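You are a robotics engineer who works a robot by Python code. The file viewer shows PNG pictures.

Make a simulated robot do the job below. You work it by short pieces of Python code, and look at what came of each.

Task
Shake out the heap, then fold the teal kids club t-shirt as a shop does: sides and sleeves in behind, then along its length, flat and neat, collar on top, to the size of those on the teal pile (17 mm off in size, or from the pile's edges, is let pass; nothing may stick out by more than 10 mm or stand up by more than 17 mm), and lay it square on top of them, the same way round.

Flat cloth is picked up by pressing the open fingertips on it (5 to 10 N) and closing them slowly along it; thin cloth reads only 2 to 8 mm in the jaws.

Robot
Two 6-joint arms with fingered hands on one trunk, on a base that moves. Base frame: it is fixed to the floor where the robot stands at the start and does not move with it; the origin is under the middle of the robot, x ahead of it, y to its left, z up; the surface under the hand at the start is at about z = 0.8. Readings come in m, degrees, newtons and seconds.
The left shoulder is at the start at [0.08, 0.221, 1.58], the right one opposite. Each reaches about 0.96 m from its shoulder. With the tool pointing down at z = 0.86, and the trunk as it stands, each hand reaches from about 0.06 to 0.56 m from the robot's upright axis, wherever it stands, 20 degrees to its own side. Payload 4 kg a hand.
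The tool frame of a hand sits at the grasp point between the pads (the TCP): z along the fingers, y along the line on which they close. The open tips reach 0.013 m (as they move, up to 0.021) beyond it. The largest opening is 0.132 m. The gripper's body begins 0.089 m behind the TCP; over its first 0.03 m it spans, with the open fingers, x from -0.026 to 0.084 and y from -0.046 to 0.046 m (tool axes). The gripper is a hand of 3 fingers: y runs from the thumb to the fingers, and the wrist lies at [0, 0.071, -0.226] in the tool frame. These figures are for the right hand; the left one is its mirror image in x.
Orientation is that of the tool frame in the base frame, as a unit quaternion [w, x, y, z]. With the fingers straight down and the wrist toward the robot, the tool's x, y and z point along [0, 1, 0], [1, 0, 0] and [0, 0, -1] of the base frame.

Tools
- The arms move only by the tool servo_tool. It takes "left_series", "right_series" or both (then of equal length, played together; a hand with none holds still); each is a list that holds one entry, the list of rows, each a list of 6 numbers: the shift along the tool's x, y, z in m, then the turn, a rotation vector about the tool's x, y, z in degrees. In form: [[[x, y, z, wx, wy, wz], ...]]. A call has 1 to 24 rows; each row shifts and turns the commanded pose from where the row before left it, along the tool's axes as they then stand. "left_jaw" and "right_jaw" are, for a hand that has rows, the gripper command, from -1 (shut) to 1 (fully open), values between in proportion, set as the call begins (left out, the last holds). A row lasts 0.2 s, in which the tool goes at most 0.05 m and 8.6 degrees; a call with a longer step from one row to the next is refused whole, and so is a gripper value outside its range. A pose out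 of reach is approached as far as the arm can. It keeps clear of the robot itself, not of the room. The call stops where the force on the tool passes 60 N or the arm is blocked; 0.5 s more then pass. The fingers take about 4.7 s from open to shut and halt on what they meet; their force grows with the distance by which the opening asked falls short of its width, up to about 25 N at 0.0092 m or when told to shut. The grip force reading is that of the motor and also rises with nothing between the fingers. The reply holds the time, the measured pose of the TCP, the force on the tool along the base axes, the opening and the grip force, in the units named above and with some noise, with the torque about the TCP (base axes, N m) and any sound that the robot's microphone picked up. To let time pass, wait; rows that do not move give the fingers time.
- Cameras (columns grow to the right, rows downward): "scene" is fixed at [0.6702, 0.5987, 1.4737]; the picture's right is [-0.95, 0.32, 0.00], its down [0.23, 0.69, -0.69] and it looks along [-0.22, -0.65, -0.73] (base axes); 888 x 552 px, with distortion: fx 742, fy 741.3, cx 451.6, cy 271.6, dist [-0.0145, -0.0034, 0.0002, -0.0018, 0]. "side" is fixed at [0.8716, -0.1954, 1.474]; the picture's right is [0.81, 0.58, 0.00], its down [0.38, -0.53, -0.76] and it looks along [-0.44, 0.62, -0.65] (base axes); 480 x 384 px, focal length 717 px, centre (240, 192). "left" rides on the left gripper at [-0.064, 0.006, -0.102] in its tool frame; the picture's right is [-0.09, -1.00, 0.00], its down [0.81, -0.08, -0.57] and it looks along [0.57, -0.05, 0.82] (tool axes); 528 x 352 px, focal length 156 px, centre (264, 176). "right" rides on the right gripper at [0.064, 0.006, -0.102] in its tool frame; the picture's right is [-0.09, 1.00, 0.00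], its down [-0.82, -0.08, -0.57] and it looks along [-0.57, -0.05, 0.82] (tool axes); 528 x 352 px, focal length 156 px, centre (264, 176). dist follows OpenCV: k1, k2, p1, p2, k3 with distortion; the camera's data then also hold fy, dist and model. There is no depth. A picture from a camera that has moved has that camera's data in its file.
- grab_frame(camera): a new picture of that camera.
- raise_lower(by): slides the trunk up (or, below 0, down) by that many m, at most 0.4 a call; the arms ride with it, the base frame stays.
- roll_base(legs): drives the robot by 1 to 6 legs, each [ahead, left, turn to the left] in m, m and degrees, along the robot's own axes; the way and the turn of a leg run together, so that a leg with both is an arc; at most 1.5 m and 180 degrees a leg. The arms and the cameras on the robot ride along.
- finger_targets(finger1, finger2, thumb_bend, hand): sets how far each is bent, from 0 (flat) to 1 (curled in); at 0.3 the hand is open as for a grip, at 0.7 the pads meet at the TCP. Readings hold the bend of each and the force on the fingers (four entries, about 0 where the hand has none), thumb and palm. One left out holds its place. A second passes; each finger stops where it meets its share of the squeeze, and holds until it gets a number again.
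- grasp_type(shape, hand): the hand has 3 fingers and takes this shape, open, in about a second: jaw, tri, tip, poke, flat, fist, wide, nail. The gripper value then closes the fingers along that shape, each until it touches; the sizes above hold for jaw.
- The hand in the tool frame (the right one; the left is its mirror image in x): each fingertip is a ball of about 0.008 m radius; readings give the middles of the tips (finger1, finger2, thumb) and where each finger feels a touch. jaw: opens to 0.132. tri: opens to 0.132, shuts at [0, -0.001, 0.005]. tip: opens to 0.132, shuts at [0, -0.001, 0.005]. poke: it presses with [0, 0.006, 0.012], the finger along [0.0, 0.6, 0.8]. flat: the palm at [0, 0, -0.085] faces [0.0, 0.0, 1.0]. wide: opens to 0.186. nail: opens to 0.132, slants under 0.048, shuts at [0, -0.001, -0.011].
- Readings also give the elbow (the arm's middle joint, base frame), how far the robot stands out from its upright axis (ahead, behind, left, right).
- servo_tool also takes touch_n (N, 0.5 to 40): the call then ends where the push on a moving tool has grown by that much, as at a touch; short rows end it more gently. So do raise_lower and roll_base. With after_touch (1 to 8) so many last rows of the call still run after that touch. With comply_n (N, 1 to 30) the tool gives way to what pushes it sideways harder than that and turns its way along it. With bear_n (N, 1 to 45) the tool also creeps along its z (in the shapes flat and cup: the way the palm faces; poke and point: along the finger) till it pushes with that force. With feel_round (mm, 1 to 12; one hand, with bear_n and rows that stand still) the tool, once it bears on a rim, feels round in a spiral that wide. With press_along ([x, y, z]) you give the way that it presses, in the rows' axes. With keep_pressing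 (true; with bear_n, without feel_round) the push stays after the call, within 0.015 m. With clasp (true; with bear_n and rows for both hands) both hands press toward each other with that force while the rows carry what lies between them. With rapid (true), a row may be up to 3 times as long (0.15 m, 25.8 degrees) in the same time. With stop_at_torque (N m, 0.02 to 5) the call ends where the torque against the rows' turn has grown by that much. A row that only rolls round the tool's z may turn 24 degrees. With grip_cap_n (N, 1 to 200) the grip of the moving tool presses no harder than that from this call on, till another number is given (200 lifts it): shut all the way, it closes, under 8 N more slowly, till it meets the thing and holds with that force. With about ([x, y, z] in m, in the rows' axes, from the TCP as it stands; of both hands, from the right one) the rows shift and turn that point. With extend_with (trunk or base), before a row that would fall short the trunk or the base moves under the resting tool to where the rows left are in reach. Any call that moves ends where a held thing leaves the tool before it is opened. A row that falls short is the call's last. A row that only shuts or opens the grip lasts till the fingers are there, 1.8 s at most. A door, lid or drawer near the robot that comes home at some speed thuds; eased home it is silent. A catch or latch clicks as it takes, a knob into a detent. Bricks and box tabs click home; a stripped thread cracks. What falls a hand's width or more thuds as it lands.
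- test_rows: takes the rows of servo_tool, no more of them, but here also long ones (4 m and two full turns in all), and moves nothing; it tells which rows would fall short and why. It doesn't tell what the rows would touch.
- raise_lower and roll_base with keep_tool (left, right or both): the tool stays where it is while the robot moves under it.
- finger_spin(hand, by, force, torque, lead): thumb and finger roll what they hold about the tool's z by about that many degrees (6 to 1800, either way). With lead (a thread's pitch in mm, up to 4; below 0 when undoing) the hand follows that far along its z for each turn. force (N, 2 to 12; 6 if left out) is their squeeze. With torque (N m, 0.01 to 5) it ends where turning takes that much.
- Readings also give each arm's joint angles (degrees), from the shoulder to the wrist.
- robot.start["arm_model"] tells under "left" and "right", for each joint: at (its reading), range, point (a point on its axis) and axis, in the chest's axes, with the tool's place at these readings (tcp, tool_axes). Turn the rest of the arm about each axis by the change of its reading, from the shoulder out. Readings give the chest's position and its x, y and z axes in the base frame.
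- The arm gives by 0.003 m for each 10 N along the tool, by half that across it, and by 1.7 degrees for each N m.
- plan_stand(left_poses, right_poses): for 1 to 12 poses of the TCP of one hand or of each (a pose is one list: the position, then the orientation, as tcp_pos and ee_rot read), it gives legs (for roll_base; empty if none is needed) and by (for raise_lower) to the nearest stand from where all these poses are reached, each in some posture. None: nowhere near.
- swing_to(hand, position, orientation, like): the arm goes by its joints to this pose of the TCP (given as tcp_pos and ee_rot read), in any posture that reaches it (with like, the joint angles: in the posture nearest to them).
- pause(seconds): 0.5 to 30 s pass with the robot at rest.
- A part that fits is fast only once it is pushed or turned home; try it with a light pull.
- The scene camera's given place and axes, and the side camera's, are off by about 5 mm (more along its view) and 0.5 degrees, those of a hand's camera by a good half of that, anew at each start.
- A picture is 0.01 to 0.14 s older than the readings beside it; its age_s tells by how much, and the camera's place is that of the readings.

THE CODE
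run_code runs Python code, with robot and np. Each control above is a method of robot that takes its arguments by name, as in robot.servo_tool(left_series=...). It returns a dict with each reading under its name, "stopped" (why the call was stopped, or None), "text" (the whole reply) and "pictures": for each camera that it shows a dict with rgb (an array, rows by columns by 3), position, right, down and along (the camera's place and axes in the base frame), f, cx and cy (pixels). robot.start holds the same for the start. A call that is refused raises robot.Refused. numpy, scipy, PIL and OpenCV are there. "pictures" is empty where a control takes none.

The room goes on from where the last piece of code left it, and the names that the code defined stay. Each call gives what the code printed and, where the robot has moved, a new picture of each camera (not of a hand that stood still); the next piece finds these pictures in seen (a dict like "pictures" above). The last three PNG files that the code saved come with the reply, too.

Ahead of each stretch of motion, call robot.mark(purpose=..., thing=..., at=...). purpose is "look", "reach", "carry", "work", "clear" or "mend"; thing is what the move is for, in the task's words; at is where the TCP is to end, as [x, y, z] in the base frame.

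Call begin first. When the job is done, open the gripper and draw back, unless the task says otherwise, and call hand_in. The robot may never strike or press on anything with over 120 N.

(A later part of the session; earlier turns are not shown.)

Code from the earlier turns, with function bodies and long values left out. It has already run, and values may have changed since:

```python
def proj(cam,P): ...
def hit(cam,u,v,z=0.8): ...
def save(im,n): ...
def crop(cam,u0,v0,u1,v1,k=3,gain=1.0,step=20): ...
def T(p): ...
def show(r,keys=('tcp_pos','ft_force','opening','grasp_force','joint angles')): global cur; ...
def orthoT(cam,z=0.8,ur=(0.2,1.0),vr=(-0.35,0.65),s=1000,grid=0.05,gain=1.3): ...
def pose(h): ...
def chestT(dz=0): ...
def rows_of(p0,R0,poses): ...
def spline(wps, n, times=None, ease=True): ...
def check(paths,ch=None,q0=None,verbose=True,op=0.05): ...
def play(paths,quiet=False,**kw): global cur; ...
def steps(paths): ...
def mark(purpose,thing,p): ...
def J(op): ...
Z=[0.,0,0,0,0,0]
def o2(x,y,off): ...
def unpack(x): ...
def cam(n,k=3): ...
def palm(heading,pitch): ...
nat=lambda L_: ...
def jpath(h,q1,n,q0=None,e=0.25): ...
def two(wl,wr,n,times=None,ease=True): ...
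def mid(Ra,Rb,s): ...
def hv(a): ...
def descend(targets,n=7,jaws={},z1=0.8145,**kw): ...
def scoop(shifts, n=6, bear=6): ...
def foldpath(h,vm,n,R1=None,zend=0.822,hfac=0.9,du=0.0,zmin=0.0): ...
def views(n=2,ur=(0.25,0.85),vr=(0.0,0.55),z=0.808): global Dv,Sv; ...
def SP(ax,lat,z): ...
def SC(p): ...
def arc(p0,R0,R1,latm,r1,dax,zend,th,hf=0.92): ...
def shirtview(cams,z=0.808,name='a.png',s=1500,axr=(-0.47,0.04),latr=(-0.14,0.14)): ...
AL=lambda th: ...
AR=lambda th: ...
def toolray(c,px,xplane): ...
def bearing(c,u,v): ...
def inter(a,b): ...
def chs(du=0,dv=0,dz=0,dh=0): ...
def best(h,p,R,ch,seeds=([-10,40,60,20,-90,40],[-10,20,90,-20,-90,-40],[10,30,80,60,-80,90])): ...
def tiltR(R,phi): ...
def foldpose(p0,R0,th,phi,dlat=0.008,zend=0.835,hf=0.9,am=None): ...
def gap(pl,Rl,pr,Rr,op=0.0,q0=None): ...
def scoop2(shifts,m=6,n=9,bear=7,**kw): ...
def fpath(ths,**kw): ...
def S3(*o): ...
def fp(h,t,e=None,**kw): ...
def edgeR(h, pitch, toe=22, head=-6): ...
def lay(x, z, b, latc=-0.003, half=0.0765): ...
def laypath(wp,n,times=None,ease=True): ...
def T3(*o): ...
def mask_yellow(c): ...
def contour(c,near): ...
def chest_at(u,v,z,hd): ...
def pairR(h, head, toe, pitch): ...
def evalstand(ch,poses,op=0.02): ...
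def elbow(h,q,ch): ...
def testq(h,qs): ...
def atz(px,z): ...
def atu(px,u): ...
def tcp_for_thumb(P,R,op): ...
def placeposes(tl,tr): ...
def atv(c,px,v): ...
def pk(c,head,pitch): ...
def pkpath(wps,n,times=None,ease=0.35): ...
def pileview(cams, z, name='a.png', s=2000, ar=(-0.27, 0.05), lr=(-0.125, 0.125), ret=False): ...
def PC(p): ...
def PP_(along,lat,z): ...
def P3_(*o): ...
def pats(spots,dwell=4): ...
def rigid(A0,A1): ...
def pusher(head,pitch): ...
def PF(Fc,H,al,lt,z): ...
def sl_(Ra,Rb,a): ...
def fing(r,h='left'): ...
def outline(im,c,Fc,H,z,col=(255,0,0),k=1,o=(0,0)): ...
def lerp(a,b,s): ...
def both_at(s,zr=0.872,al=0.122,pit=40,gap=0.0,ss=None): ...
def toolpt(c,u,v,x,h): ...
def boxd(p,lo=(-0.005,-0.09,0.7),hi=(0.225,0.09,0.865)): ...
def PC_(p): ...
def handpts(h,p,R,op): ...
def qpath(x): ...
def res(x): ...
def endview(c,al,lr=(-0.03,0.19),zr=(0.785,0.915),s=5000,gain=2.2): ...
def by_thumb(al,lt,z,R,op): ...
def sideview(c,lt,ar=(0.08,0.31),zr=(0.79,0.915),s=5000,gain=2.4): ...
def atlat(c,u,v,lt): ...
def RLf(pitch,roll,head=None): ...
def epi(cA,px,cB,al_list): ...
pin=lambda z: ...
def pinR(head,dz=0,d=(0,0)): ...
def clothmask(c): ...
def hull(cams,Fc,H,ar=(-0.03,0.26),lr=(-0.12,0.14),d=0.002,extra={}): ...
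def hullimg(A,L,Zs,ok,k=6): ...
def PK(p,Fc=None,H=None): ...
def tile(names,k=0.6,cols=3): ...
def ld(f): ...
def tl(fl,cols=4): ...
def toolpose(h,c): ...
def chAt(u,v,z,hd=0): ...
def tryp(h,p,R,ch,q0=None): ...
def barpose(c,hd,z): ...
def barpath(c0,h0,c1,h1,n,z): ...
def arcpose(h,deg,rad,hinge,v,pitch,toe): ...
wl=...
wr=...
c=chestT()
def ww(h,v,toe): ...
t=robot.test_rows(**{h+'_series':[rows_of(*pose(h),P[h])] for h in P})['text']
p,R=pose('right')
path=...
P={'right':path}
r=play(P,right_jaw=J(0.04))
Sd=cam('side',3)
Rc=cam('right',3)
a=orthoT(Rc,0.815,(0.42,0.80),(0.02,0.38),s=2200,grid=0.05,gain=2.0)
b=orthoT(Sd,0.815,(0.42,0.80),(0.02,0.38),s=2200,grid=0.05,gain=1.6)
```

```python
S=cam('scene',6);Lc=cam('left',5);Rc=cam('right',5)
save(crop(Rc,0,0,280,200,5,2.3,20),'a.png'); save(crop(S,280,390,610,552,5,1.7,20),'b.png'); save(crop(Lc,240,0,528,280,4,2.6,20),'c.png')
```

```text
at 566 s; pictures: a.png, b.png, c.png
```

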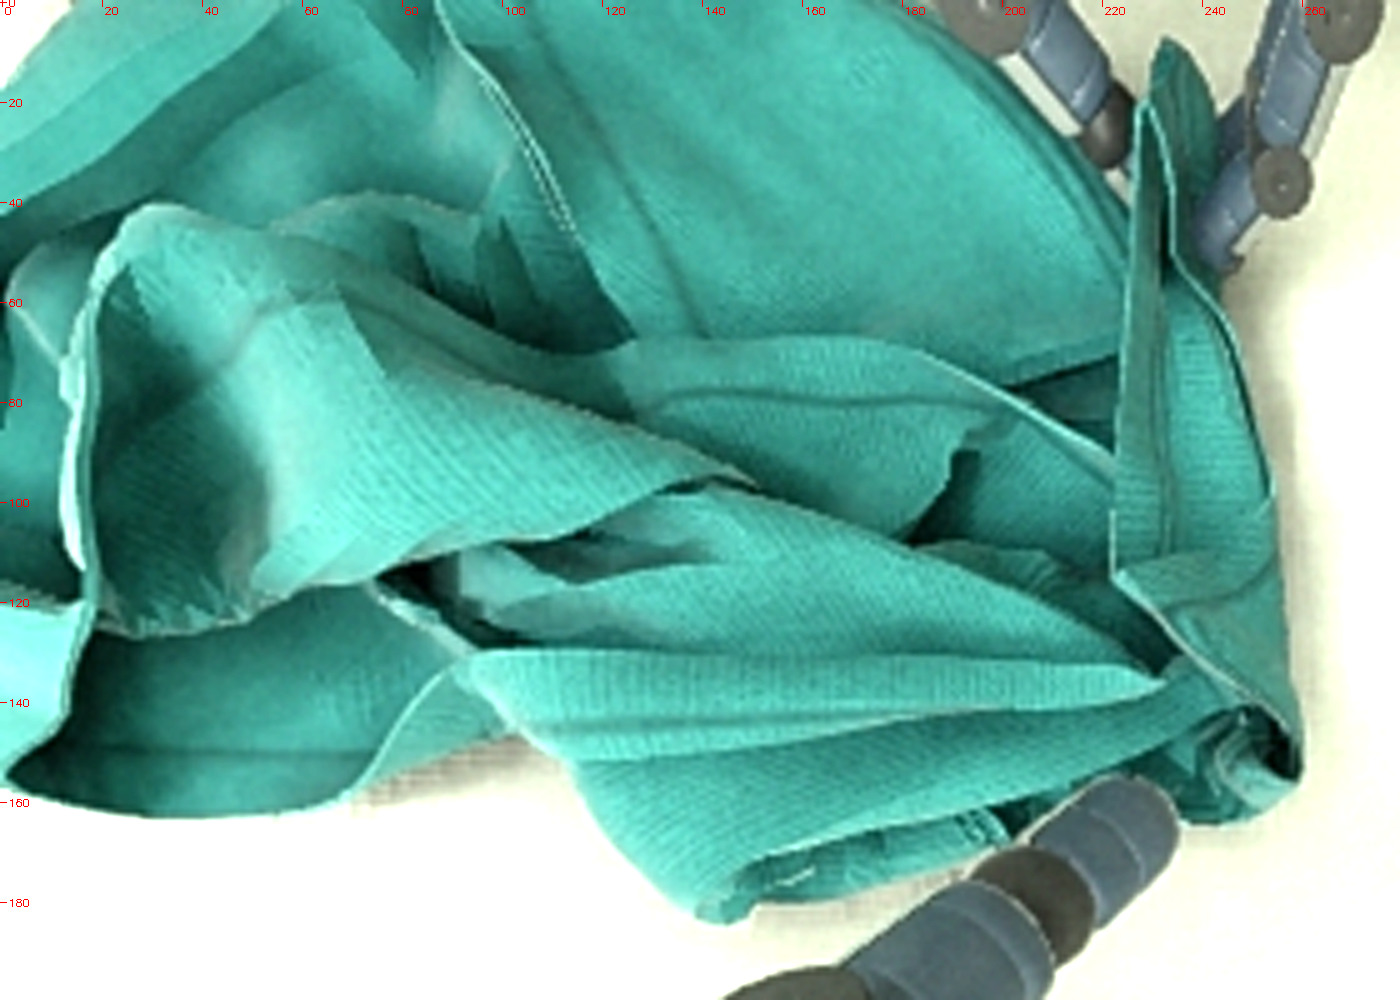

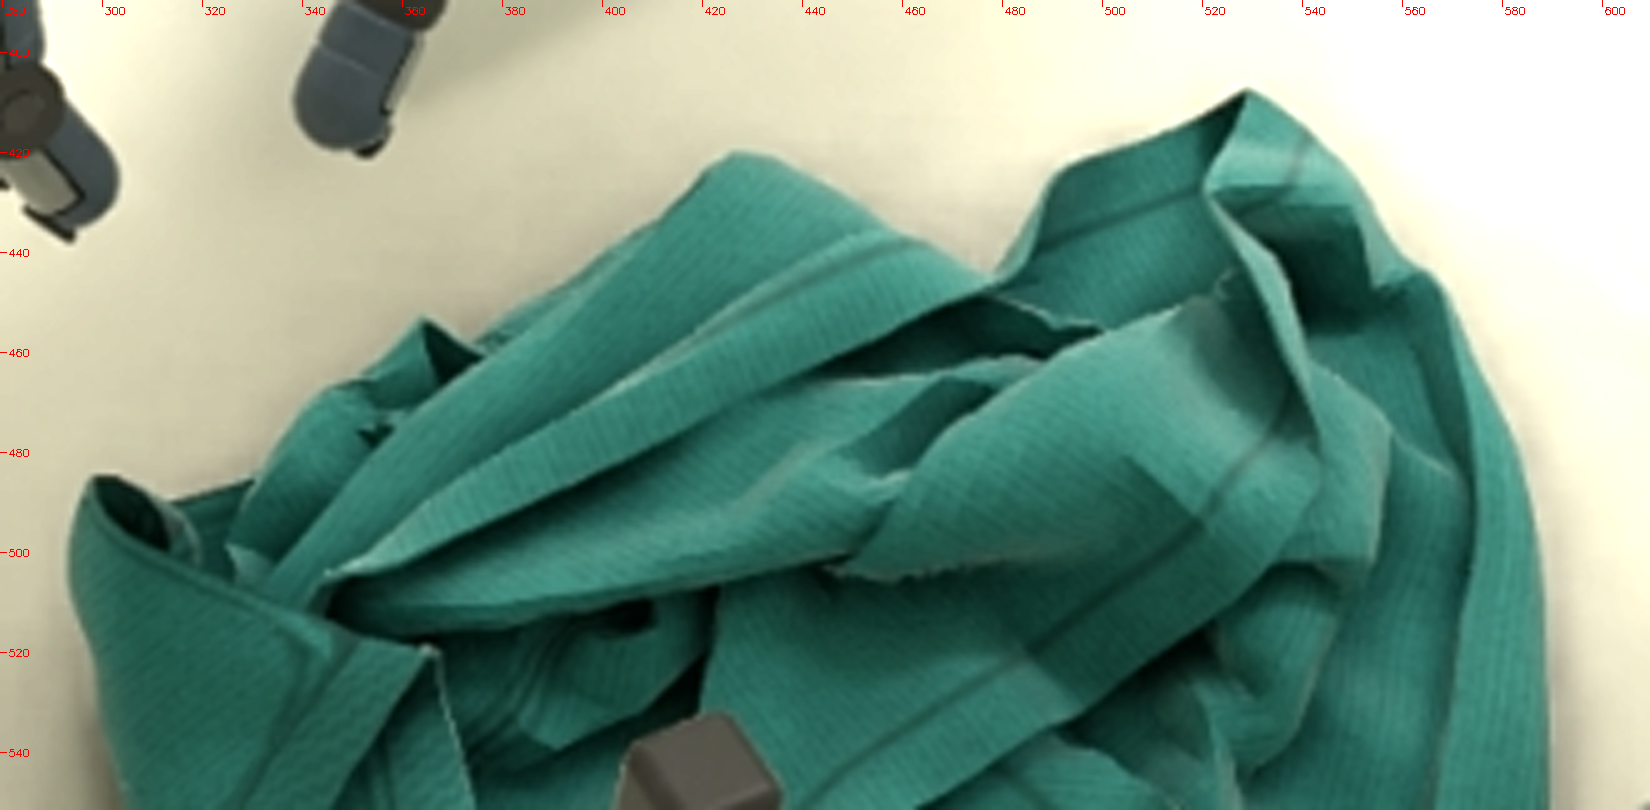

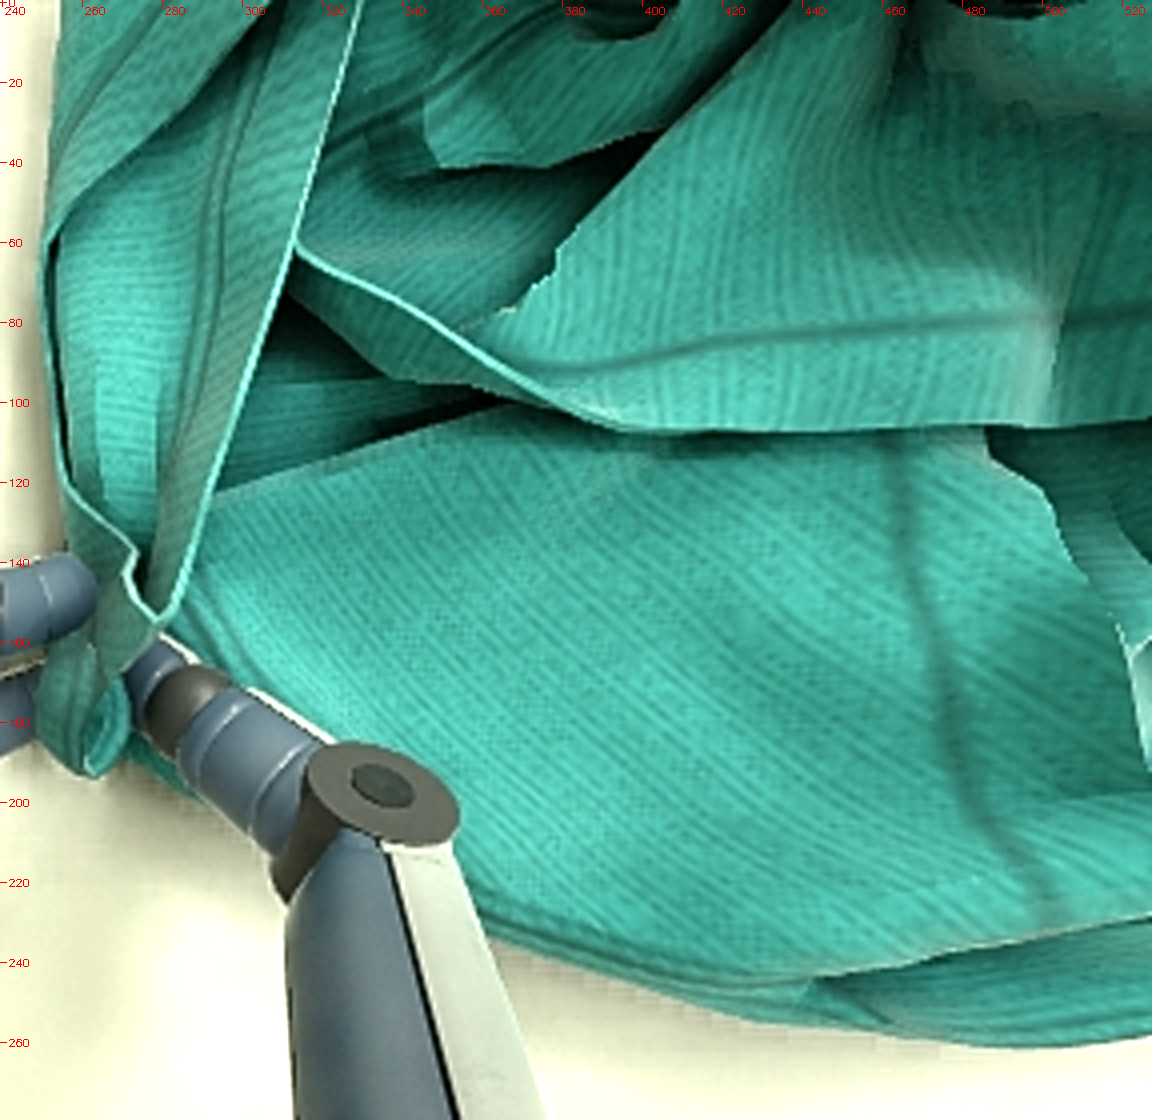

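```python
print('neck tip',T3((Rc,222,114),(S,366,519),(Sd,327,305)))
print('seam end',T3((Rc,232.5,126),(S,346,515),(Sd,334,319)))
print('roll',T3((Rc,258,153),(S,299,486)))
print('hem pt',T3((Rc,232,136),(S,345,504),(Sd,326,333)))
def atray(c,u,v,others):
    for z in np.arange(0.81,0.87,0.01):
        P=hit(c,u,v,z); print(T(P).round(3),[proj(o,P).round() for o in others])
atray(S,322,505,[Rc,Sd])
save(crop(Sd,290,270,400,384,9,1.7,10),'a.png'); save(crop(Rc,190,80,280,175,10,2.3,10),'b.png'); save(crop(S,285,460,400,552,9,1.7,10),'c.png')
```

```text
neck tip (array([0.6931, 0.1563, 0.845 ]), [0.7, 0.5, 0.8])
seam end (array([0.706 , 0.1423, 0.8419]), [1.0, 0.3, 1.1])
roll (array([0.7319, 0.1028, 0.8563]), [0.1, 0.2])
hem pt (array([0.7031, 0.1286, 0.834 ]), [1.3, 2.1, 1.0])
[0.717 0.106 0.81 ] [array([238., 153.]), array([330., 364.])]
[0.718 0.111 0.82 ] [array([240., 149.]), array([333., 356.])]
[0.719 0.117 0.83 ] [array([242., 145.]), array([336., 347.])]
[0.72  0.122 0.84 ] [array([245., 141.]), array([339., 338.])]
[0.721 0.127 0.85 ] [array([247., 136.]), array([343., 329.])]
[0.722 0.132 0.86 ] [array([250., 130.]), array([346., 320.])]
at 566 s; pictures: a.png, b.png, c.png
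```

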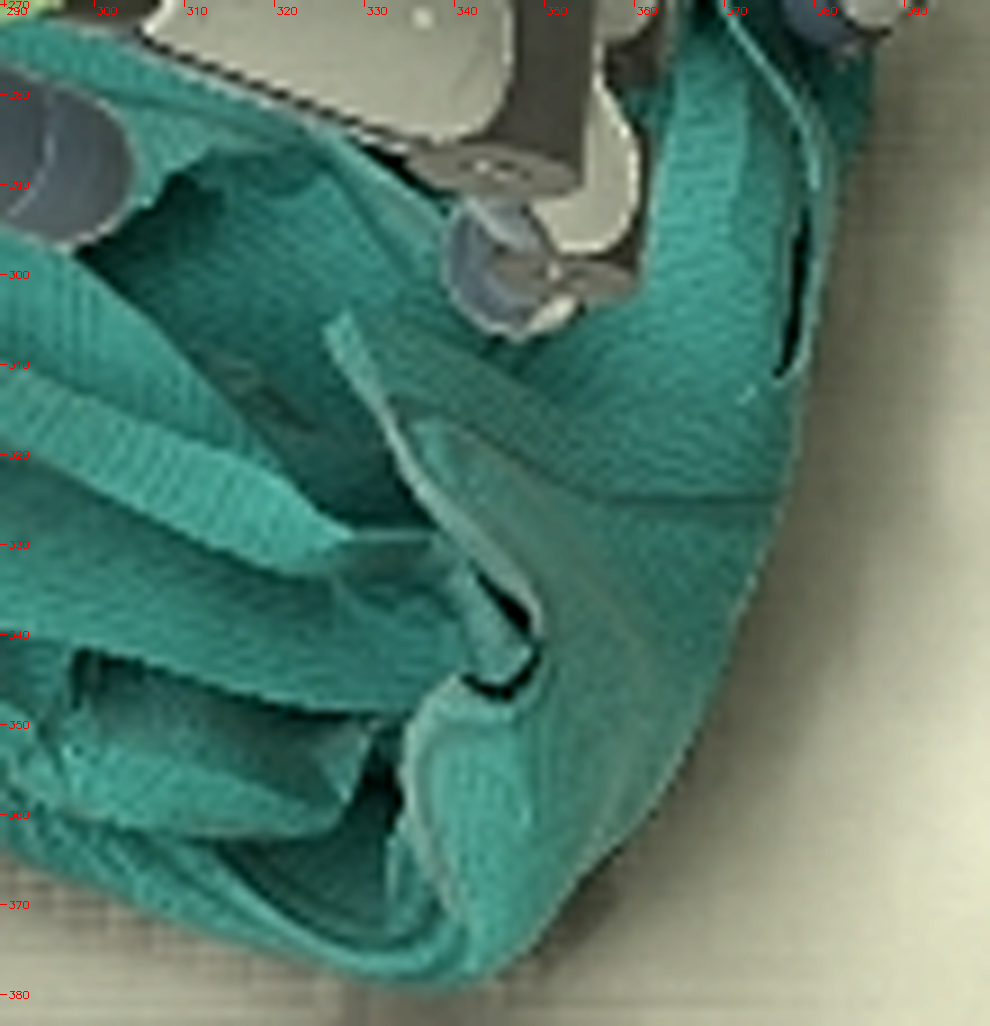

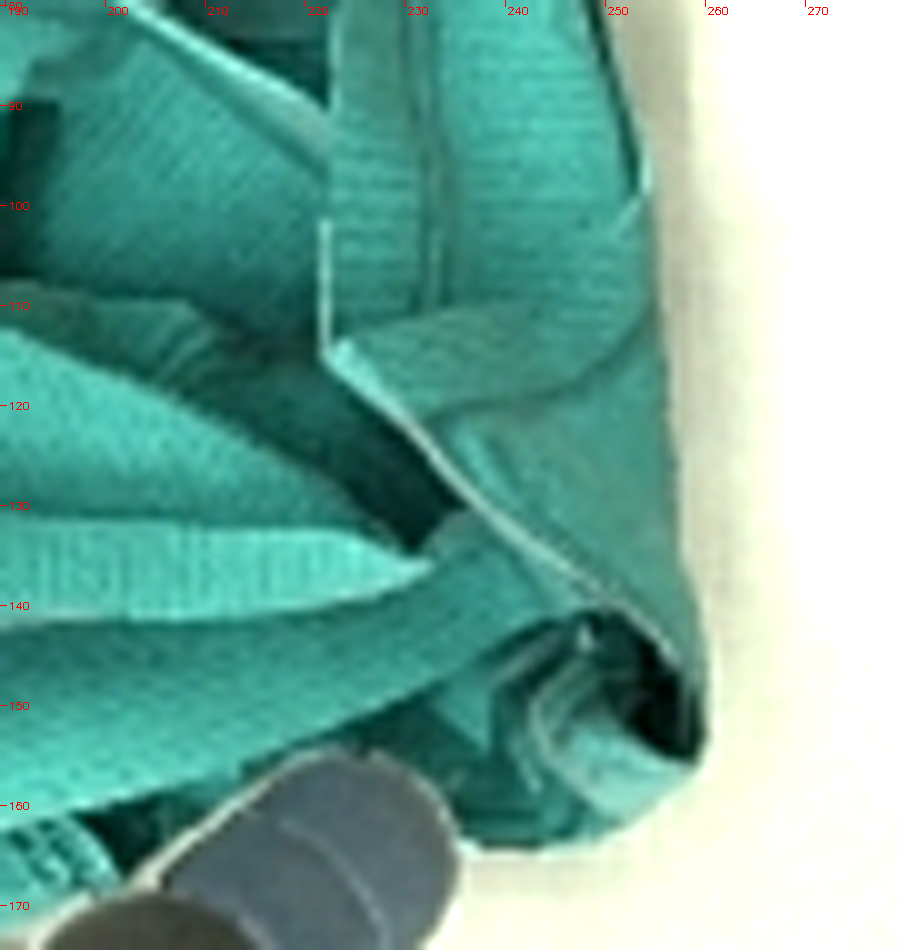

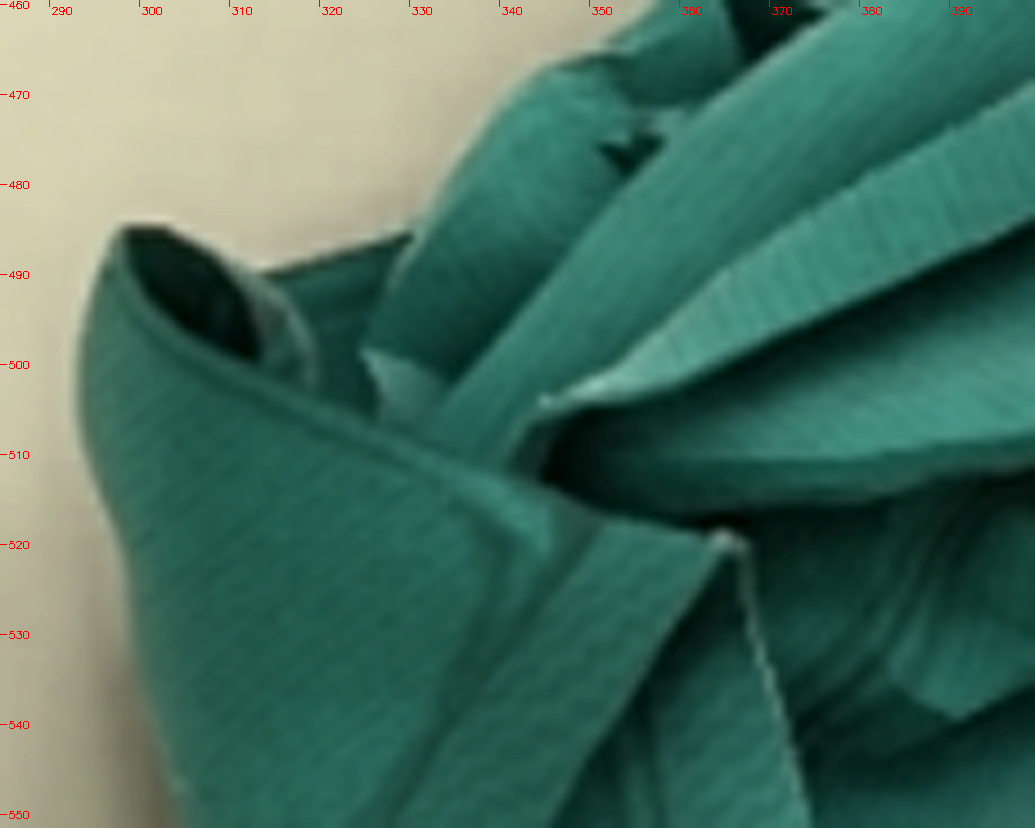

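```python
Rg=pairR('right',0,22,72); g=np.array([0.731,0.0995,0.8465])
P={'right':spline([pose('right'),(g+[-0.008,-0.004,0.04],Rg),(g,Rg)],8)}; steps(P); check(P)
t=robot.test_rows(right_series=[rows_of(*pose('right'),P['right'])])['text']; print(t)
if 'short' not in t:
    mark('mend','teal kids club t-shirt',g)
    r=play(P)
    r=robot.servo_tool(right_series=[[Z]*9],right_jaw=-1,grip_cap_n=14); show(r); fing(r,'right')
    S=cam('scene',3);Rc=cam('right',3);Lc=cam('left',3)
    save(crop(S,250,430,400,552,7,1.7,10),'a.png'); save(crop(Rc,160,80,340,240,6,2.3,10),'b.png')
```

```text
right 8 max step 0.0168 2.7
right maxerr 0.0000 at 1 qmin [  -5.   26.   32.   19. -114.   -8.] qmax [ -3.  42.  73.  23. -97.  -4.] maxdq 7.7 end [ -5.  42.  32.  19. -97.  -8.]
arm gap [0.087 7.    4.    4.   ]
every row is in reach
right fingertips at the last pose, as now bent (base frame): [[0.717, 0.271, 0.854], [0.724, 0.249, 0.847], [0.666, 0.248, 0.833]]
t 569.1 stopped None
  left uvz [0.7286 0.2619 0.828 ] {'ft_force': [0.1, -0.5, 1.4], 'opening': 0.0, 'grasp_force': 13.9, 'joint angles': [-4.5, 41.2, 0.0, 29.2, 22.1, -91.7, -12.9]}
  right uvz [0.7304 0.0996 0.8466] {'ft_force': [1.5, -0.1, 0.8], 'opening': 0.0394, 'grasp_force': 0.1, 'joint angles': [-4.6, 39.9, 0.0, 36.4, 18.5, -98.7, -7.3]}
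  err right [-0.0006  0.0001  0.0001] 0.2
t 573.1 stopped None
  left uvz [0.7285 0.262  0.8281] {'ft_force': [-0.1, -0.5, 1.2], 'opening': 0.0, 'grasp_force': 14.0, 'joint angles': [-4.5, 41.2, 0.0, 29.2, 22.1, -91.7, -12.9]}
  right uvz [0.7303 0.0997 0.8467] {'ft_force': [1.9, 0.1, 0.7], 'opening': 0.0, 'grasp_force': 14.4, 'joint angles': [-4.6, 39.9, 0.0, 36.5, 18.5, -98.7, -7.2]}
573.1 [0.7, 0.71, 0.7] [[0.012, 0.0059, 0.0074], [-0.0122, 0.0057, 0.0057], [0.0003, -0.0057, 0.0058]] [0.1, 0.0, 0.0, 0.0, 0.0, 0.1] 0.0 None
at 573 s; pictures: scene, right, side, a.png, b.png
```

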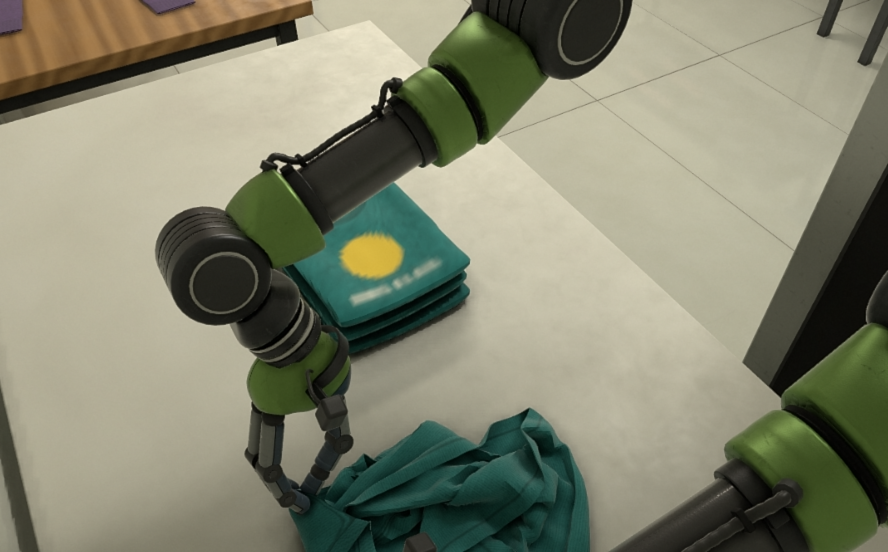

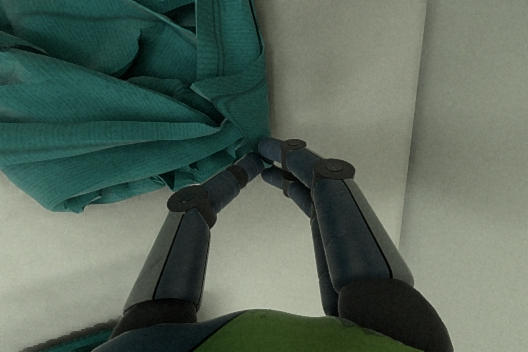

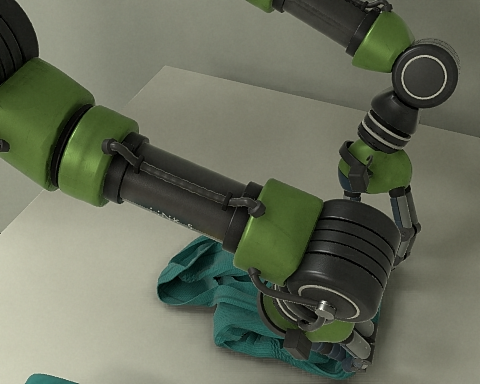

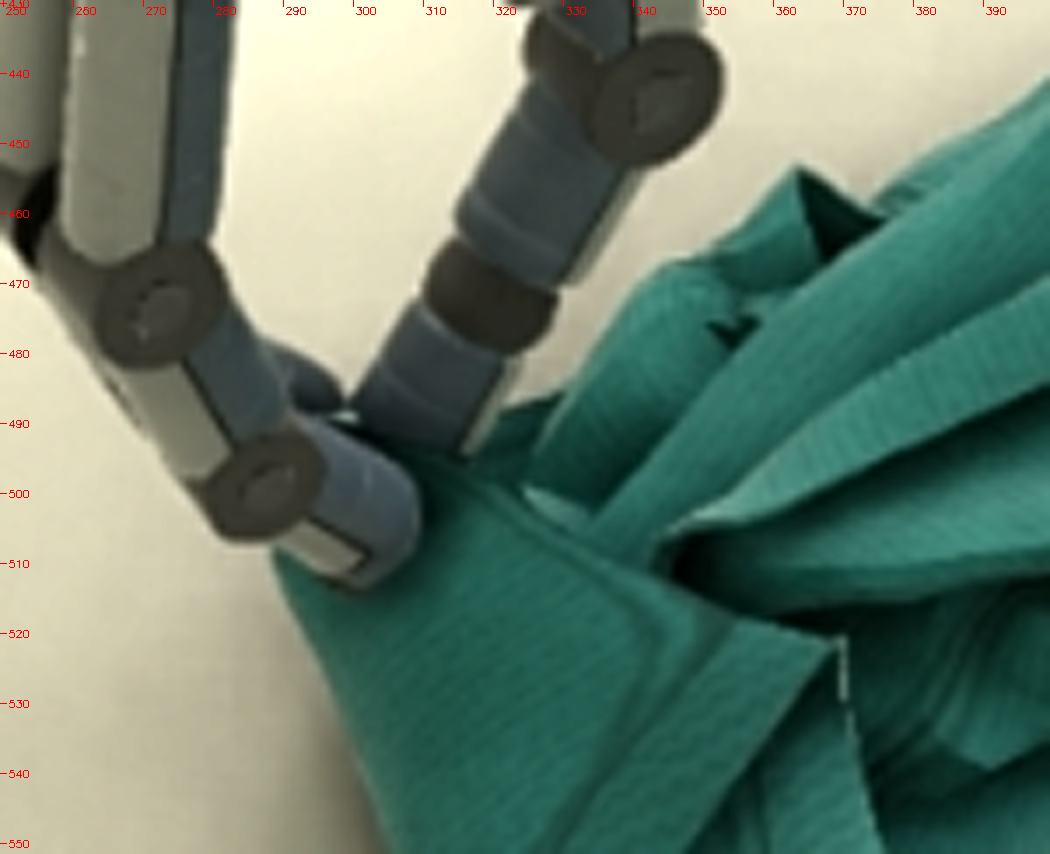

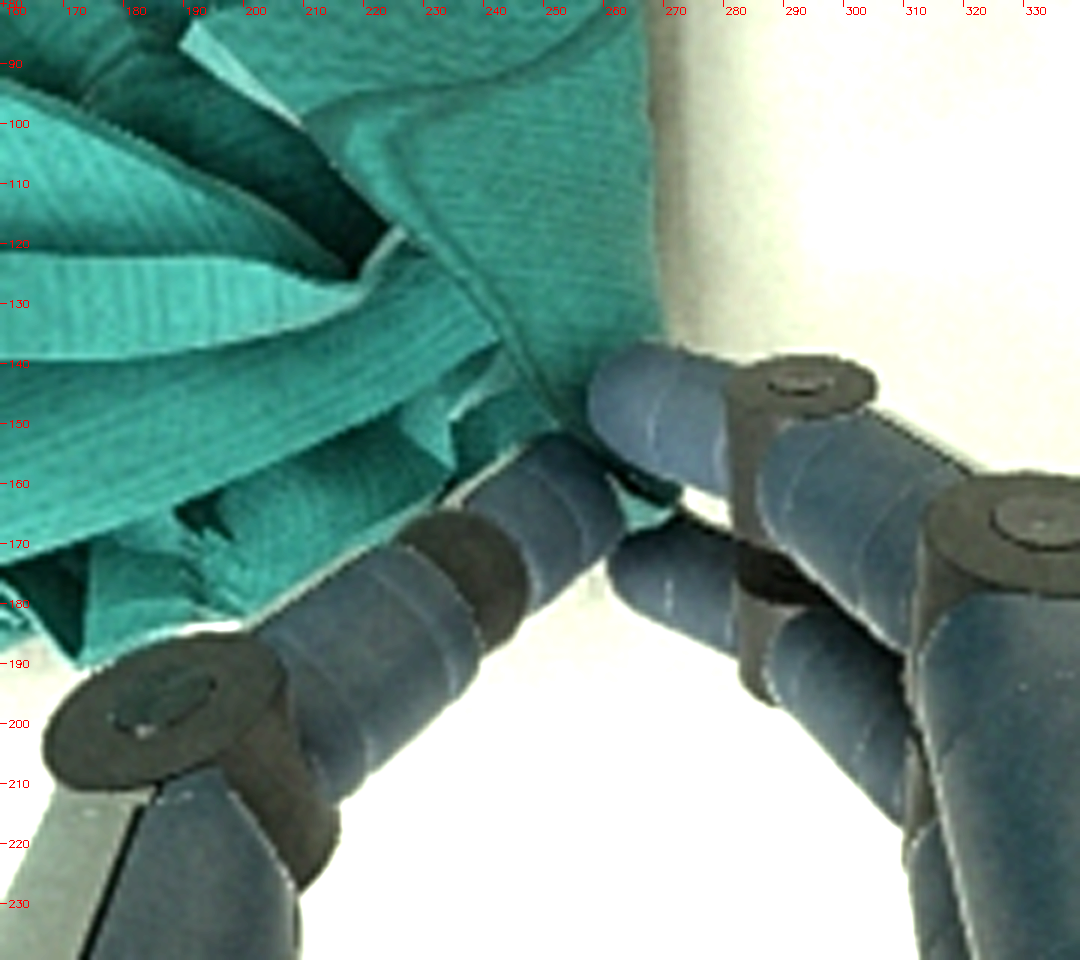

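```python
def w2(h,v,toe,L): return [pose(h)]+[(np.array([u,v,z]),pairR(h,0,toe,pt)) for u,z,pt in L]
P=two(w2('left',0.264,-27,((0.715,0.885,62),(0.68,0.96,50))),w2('right',0.099,22,((0.715,0.895,64),(0.68,0.963,52))),8); steps(P); check(P)
t=robot.test_rows(**{h+'_series':[rows_of(*pose(h),P[h])] for h in P})['text']; print(t)
if 'short' not in t:
    mark('mend','teal kids club t-shirt',(0.50,0.10,1.23))
    r=play(P,grip_cap_n=200,left_jaw=-1,right_jaw=-1); fing(r,'right')
```

```text
left 8 max step 0.0231 3.37
right 8 max step 0.0208 3.31
left maxerr 0.0000 at 6 qmin [  -5.   14.   37.   22. -107.  -12.] qmax [ -4.  38.  92.  22. -95.  -6.] maxdq 10.6 end [  -5.   14.   92.   22. -107.   -6.]
right maxerr 0.0000 at 6 qmin [  -6.   15.   43.   18. -110.   -7.] qmax [  -5.   37.   93.   19. -100.   -2.] maxdq 9.6 end [  -6.   15.   93.   18. -110.   -2.]
arm gap [0.088 0.    4.    4.   ]
every row is in reach
left fingertips at the last pose, as now bent (base frame): [[0.616, 0.39, 0.964], [0.618, 0.412, 0.957], [0.606, 0.399, 0.953]]
right fingertips at the last pose, as now bent (base frame): [[0.647, 0.255, 0.965], [0.656, 0.234, 0.959], [0.642, 0.242, 0.955]]
t 576.1 stopped None
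  left uvz [0.6799 0.2642 0.9599] {'ft_force': [0.2, -0.2, -0.1], 'opening': 0.0, 'grasp_force': 25.6, 'joint angles': [-5.4, 13.7, 0.0, 93.4, 21.6, -106.9, -5.8]}
  right uvz [0.6799 0.0988 0.9627] {'ft_force': [2.1, 0.4, 0.0], 'opening': 0.0, 'grasp_force': 25.0, 'joint angles': [-5.6, 14.7, 0.0, 94.2, 18.3, -110.3, -2.1]}
  err left [-0.0001  0.0002 -0.0001] 0.2
  err right [-0.0001 -0.0002 -0.0003] 0.3
576.1 [0.7, 0.71, 0.7] [[0.012, 0.0059, 0.0074], [-0.0122, 0.0048, 0.0049], [-0.0005, -0.0064, 0.0052]] [0.0, 0.0, 0.0, 0.0, 0.0, 0.0] 0.0 None
at 576 s; pictures: scene, right, left, side
```

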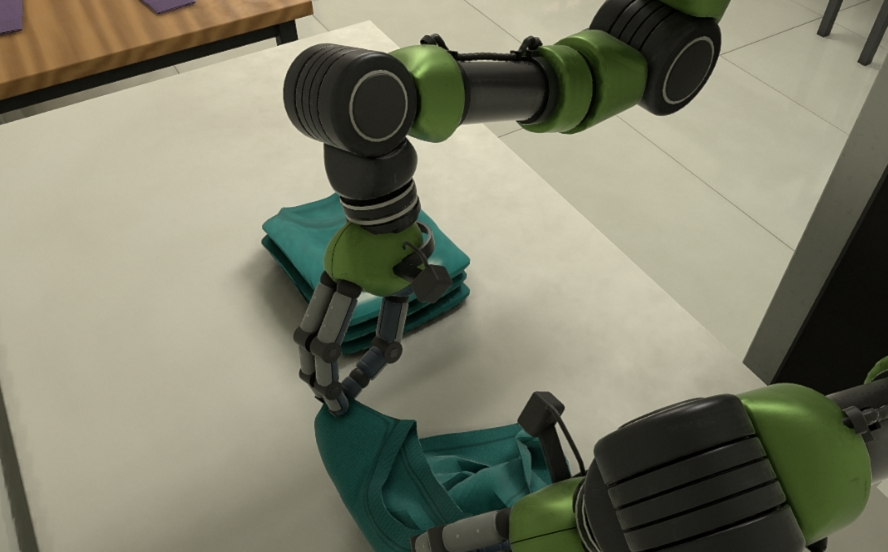

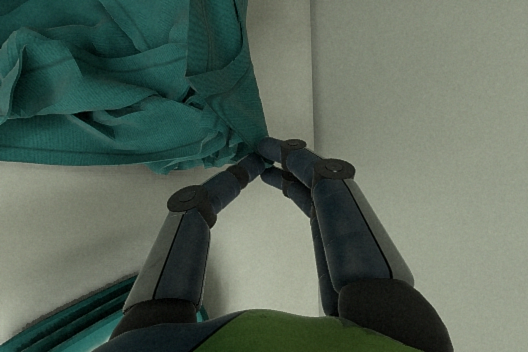

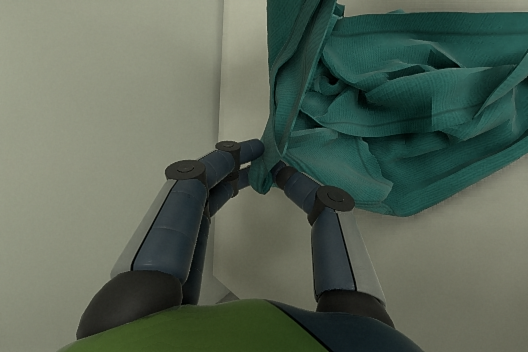

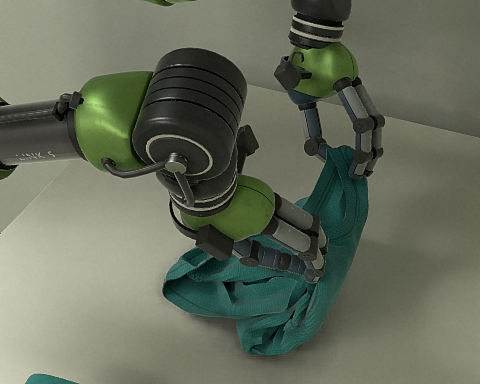

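```python
L=((0.635,1.10,32),(0.585,1.27,8))
P=two(w2('left',0.274,-27,L),w2('right',0.108,22,L),11); steps(P); check(P)
t=robot.test_rows(**{h+'_series':[rows_of(*pose(h),P[h])] for h in P})['text']; print(t)
if 'short' not in t:
    mark('mend','teal kids club t-shirt',P['right'][-1][0])
    r=play(P); fing(r,'right')
    r=robot.pause(seconds=0.5)
    Sd=cam('side',2); save(crop(Sd,100,0,400,330,3,1.6),'a.png')
```

```text
left 11 max step 0.0397 5.3
right 11 max step 0.0393 5.35
left maxerr 0.0044 at 10 qmin [  -7.    4.   97.   17. -111.   -6.] qmax [  -5.   13.  147.   21. -107.   -5.] maxdq 6.9 end [  -7.    5.  147.   18. -111.   -6.]
right maxerr 0.0086 at 10 qmin [ -12.    4.   98.   10. -111.   -2.] qmax [  -6.   13.  147.   18. -110.   -0.] maxdq 6.9 end [ -12.    6.  147.   10. -111.   -2.]
arm gap [0.09 0.   4.   4.  ]
left hand would fall short: row 11 (row 11: joint 3 at its end (1 is at the shoulder); short by 0.011 m and 1.0 degrees; the last pose is in reach with the trunk moved by 0.05 m; with extend_with the robot looks for a place from which the rows are in reach)
right hand would fall short: row 10, 11 (row 10: joint 3 at its end (1 is at the shoulder); short by 0.003 m and 0.0 degrees; the last pose is in reach with the trunk moved by 0.05 m; with extend_with the robot looks for a place from which the rows are in reach)
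left fingertips at the last pose, as now bent (base frame): [[0.518, 0.378, 1.276], [0.523, 0.402, 1.276], [0.517, 0.39, 1.263]]
right fingertips at the last pose, as now bent (base frame): [[0.547, 0.243, 1.275], [0.558, 0.222, 1.273], [0.55, 0.232, 1.263]]
at 576 s; pictures: scene, side
```

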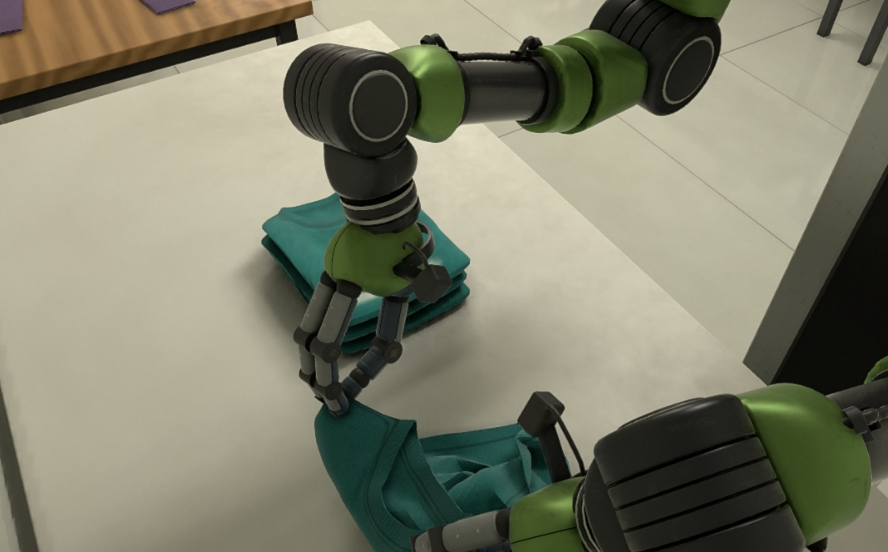

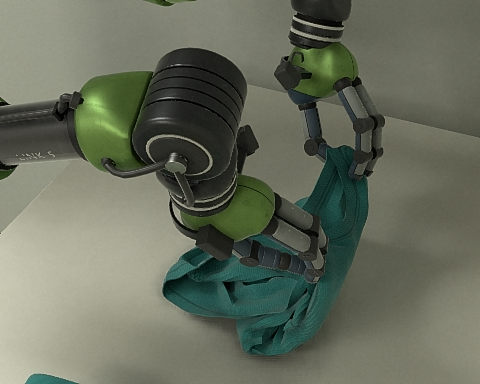

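```python
mark('mend','teal kids club t-shirt',(0.60,0.108,1.28))
r=robot.raise_lower(by=0.05); show(r)
L=((0.645,1.14,32),(0.60,1.28,13))
P=two(w2('left',0.274,-27,L),w2('right',0.108,22,L),10); steps(P); check(P)
t=robot.test_rows(**{h+'_series':[rows_of(*pose(h),P[h])] for h in P})['text']; print(t)
if 'short' not in t:
    r=play(P); fing(r,'right')
    Sd=cam('side',2); save(crop(Sd,100,0,400,330,3,1.6),'a.png')
```

```text
t 577.3 stopped None
  left uvz [0.6795 0.2641 1.0091] {'ft_force': [1.0, -0.2, -0.4], 'opening': 0.0, 'grasp_force': 25.0, 'joint angles': [-5.4, 13.7, 0.0, 93.4, 21.5, -106.8, -5.8]}
  right uvz [0.6797 0.0986 1.0118] {'ft_force': [2.0, 0.4, -0.7], 'opening': 0.0, 'grasp_force': 24.9, 'joint angles': [-5.7, 14.4, 0.0, 94.3, 17.9, -109.9, -2.2]}
left 10 max step 0.0375 4.92
right 10 max step 0.0371 5.4
left maxerr 0.0000 at 9 qmin [  -7.    4.   97.   18. -110.   -6.] qmax [  -5.   13.  142.   21. -107.   -6.] maxdq 6.7 end [  -7.    4.  142.   18. -110.   -6.]
right maxerr 0.0000 at 9 qmin [ -11.    4.   98.   11. -110.   -2.] qmax [  -6.   13.  143.   18. -109.   -1.] maxdq 6.7 end [ -11.    4.  143.   11. -110.   -2.]
arm gap [0.089 0.    4.    4.   ]
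every row is in reach
left fingertips at the last pose, as now bent (base frame): [[0.533, 0.382, 1.287], [0.538, 0.406, 1.285], [0.531, 0.394, 1.273]]
right fingertips at the last pose, as now bent (base frame): [[0.564, 0.245, 1.287], [0.576, 0.224, 1.284], [0.567, 0.234, 1.274]]
t 580.5 stopped None
  left uvz [0.6002 0.2742 1.2812] {'ft_force': [2.2, 0.1, -1.7], 'opening': 0.0, 'grasp_force': 25.0, 'joint angles': [-6.9, 4.2, 0.0, 143.1, 17.6, -111.1, -5.7]}
  right uvz [0.6    0.1069 1.2811] {'ft_force': [3.4, 0.4, -0.3], 'opening': 0.0, 'grasp_force': 25.2, 'joint angles': [-11.1, 3.3, 0.0, 144.1, 11.0, -109.7, -1.6]}
  err left [0.0002 0.0002 0.0012] 0.4
  err right [ 0.     -0.0011  0.0011] 0.3
580.5 [0.7, 0.71, 0.7] [[0.012, 0.0059, 0.0074], [-0.0122, 0.0048, 0.0049], [-0.0005, -0.0064, 0.0052]] [0.0, 0.1, 0.0, 0.1, 0.1, 0.0] 0.0 None
at 582 s; pictures: scene, right, left, side, a.png
```

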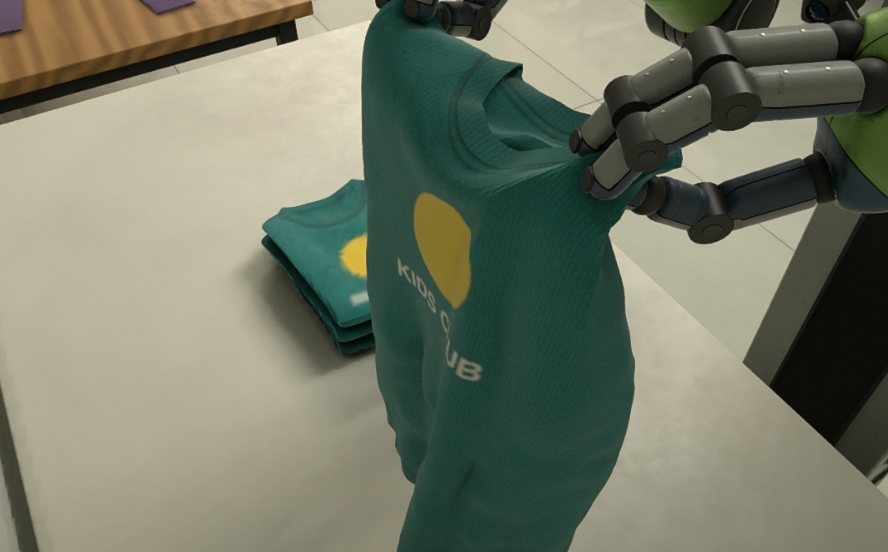

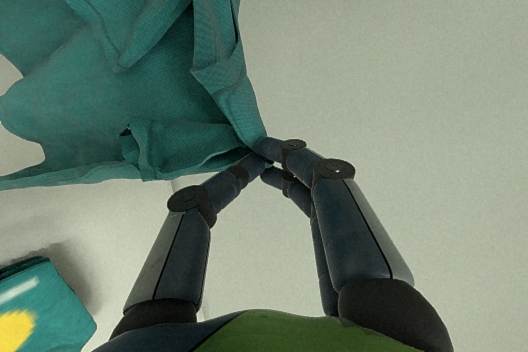

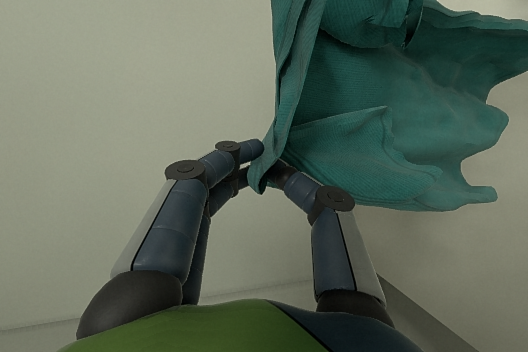

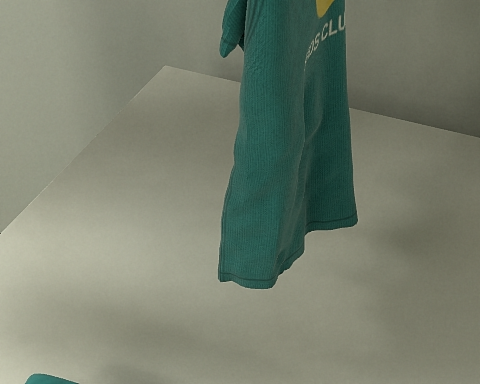

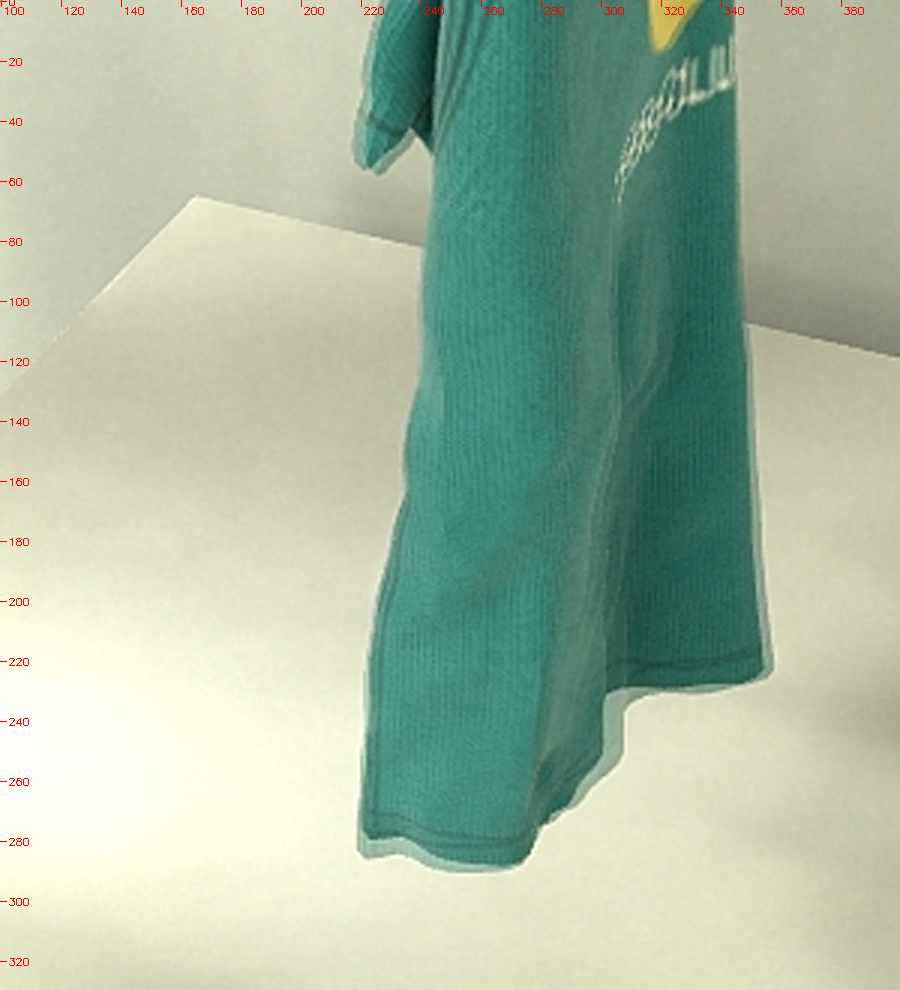

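```python
mark('mend','teal kids club t-shirt',(0.70,0.108,0.835))
r=robot.roll_base(legs=[[-0.28,0,0]]); show(r); print(chestT())
u0=pose('left')[0][0]
L=((u0+0.012,1.215,16),(u0+0.085,1.135,26),(u0+0.165,1.06,35))
P=two(w2('left',0.274,-27,L),w2('right',0.107,22,L),12); steps(P); check(P)
t=robot.test_rows(**{h+'_series':[rows_of(*pose(h),P[h])] for h in P})['text']; print(t)
if 'short' not in t:
    r=play(P)
```

```text
t 584.6 stopped None
  left uvz [0.3193 0.2738 1.2818] {'ft_force': [1.9, -0.1, -1.7], 'opening': 0.0, 'grasp_force': 24.8, 'joint angles': [-6.9, 4.0, 0.0, 143.1, 17.6, -110.7, -5.8]}
  right uvz [0.3182 0.1065 1.2819] {'ft_force': [3.1, 0.9, -0.5], 'opening': 0.0, 'grasp_force': 25.0, 'joint angles': [-11.1, 3.2, 0.0, 144.2, 11.0, -109.7, -1.6]}
(array([-0.22008881,  0.1906151 ,  1.5011    ]), array([[ 1.00001623,  0.00268895,  0.00031436],
       [-0.00268895,  1.00001623,  0.00003434],
       [-0.0003    ,  0.        ,  1.        ]]))
left 12 max step 0.0335 2.93
right 12 max step 0.0335 2.94
left maxerr 0.0000 at 6 qmin [  -7.   -1.   87.   17. -108.  -13.] qmax [ -4.  21. 141.  20. -94.  -7.] maxdq 7.0 end [ -4.  21.  87.  20. -94. -13.]
right maxerr 0.0000 at 2 qmin [ -11.   -1.   88.   11. -107.   -7.] qmax [ -6.  20. 142.  15. -94.  -2.] maxdq 6.9 end [ -6.  20.  88.  15. -94.  -7.]
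arm gap [0.091 6.    4.    4.   ]
every row is in reach
left fingertips at the last pose, as now bent (base frame): [[0.423, 0.358, 1.064], [0.427, 0.381, 1.059], [0.416, 0.369, 1.052]]
right fingertips at the last pose, as now bent (base frame): [[0.454, 0.221, 1.063], [0.464, 0.2, 1.058], [0.452, 0.209, 1.052]]
t 589.0 stopped None
  left uvz [0.4855 0.2743 1.0592] {'ft_force': [1.0, -0.1, -0.3], 'opening': 0.0, 'grasp_force': 24.9, 'joint angles': [-3.7, 19.7, 0.0, 88.8, 19.8, -94.8, -12.3]}
  right uvz [0.4857 0.1067 1.0595] {'ft_force': [2.4, 0.3, 0.1], 'opening': 0.0, 'grasp_force': 25.5, 'joint angles': [-6.3, 19.4, 0.0, 90.3, 15.1, -94.7, -6.9]}
  err left [ 0.0013  0.0003 -0.0008] 0.3
  err right [ 0.0014 -0.0003 -0.0005] 0.2
at 589 s; pictures: scene, right, left, side
```

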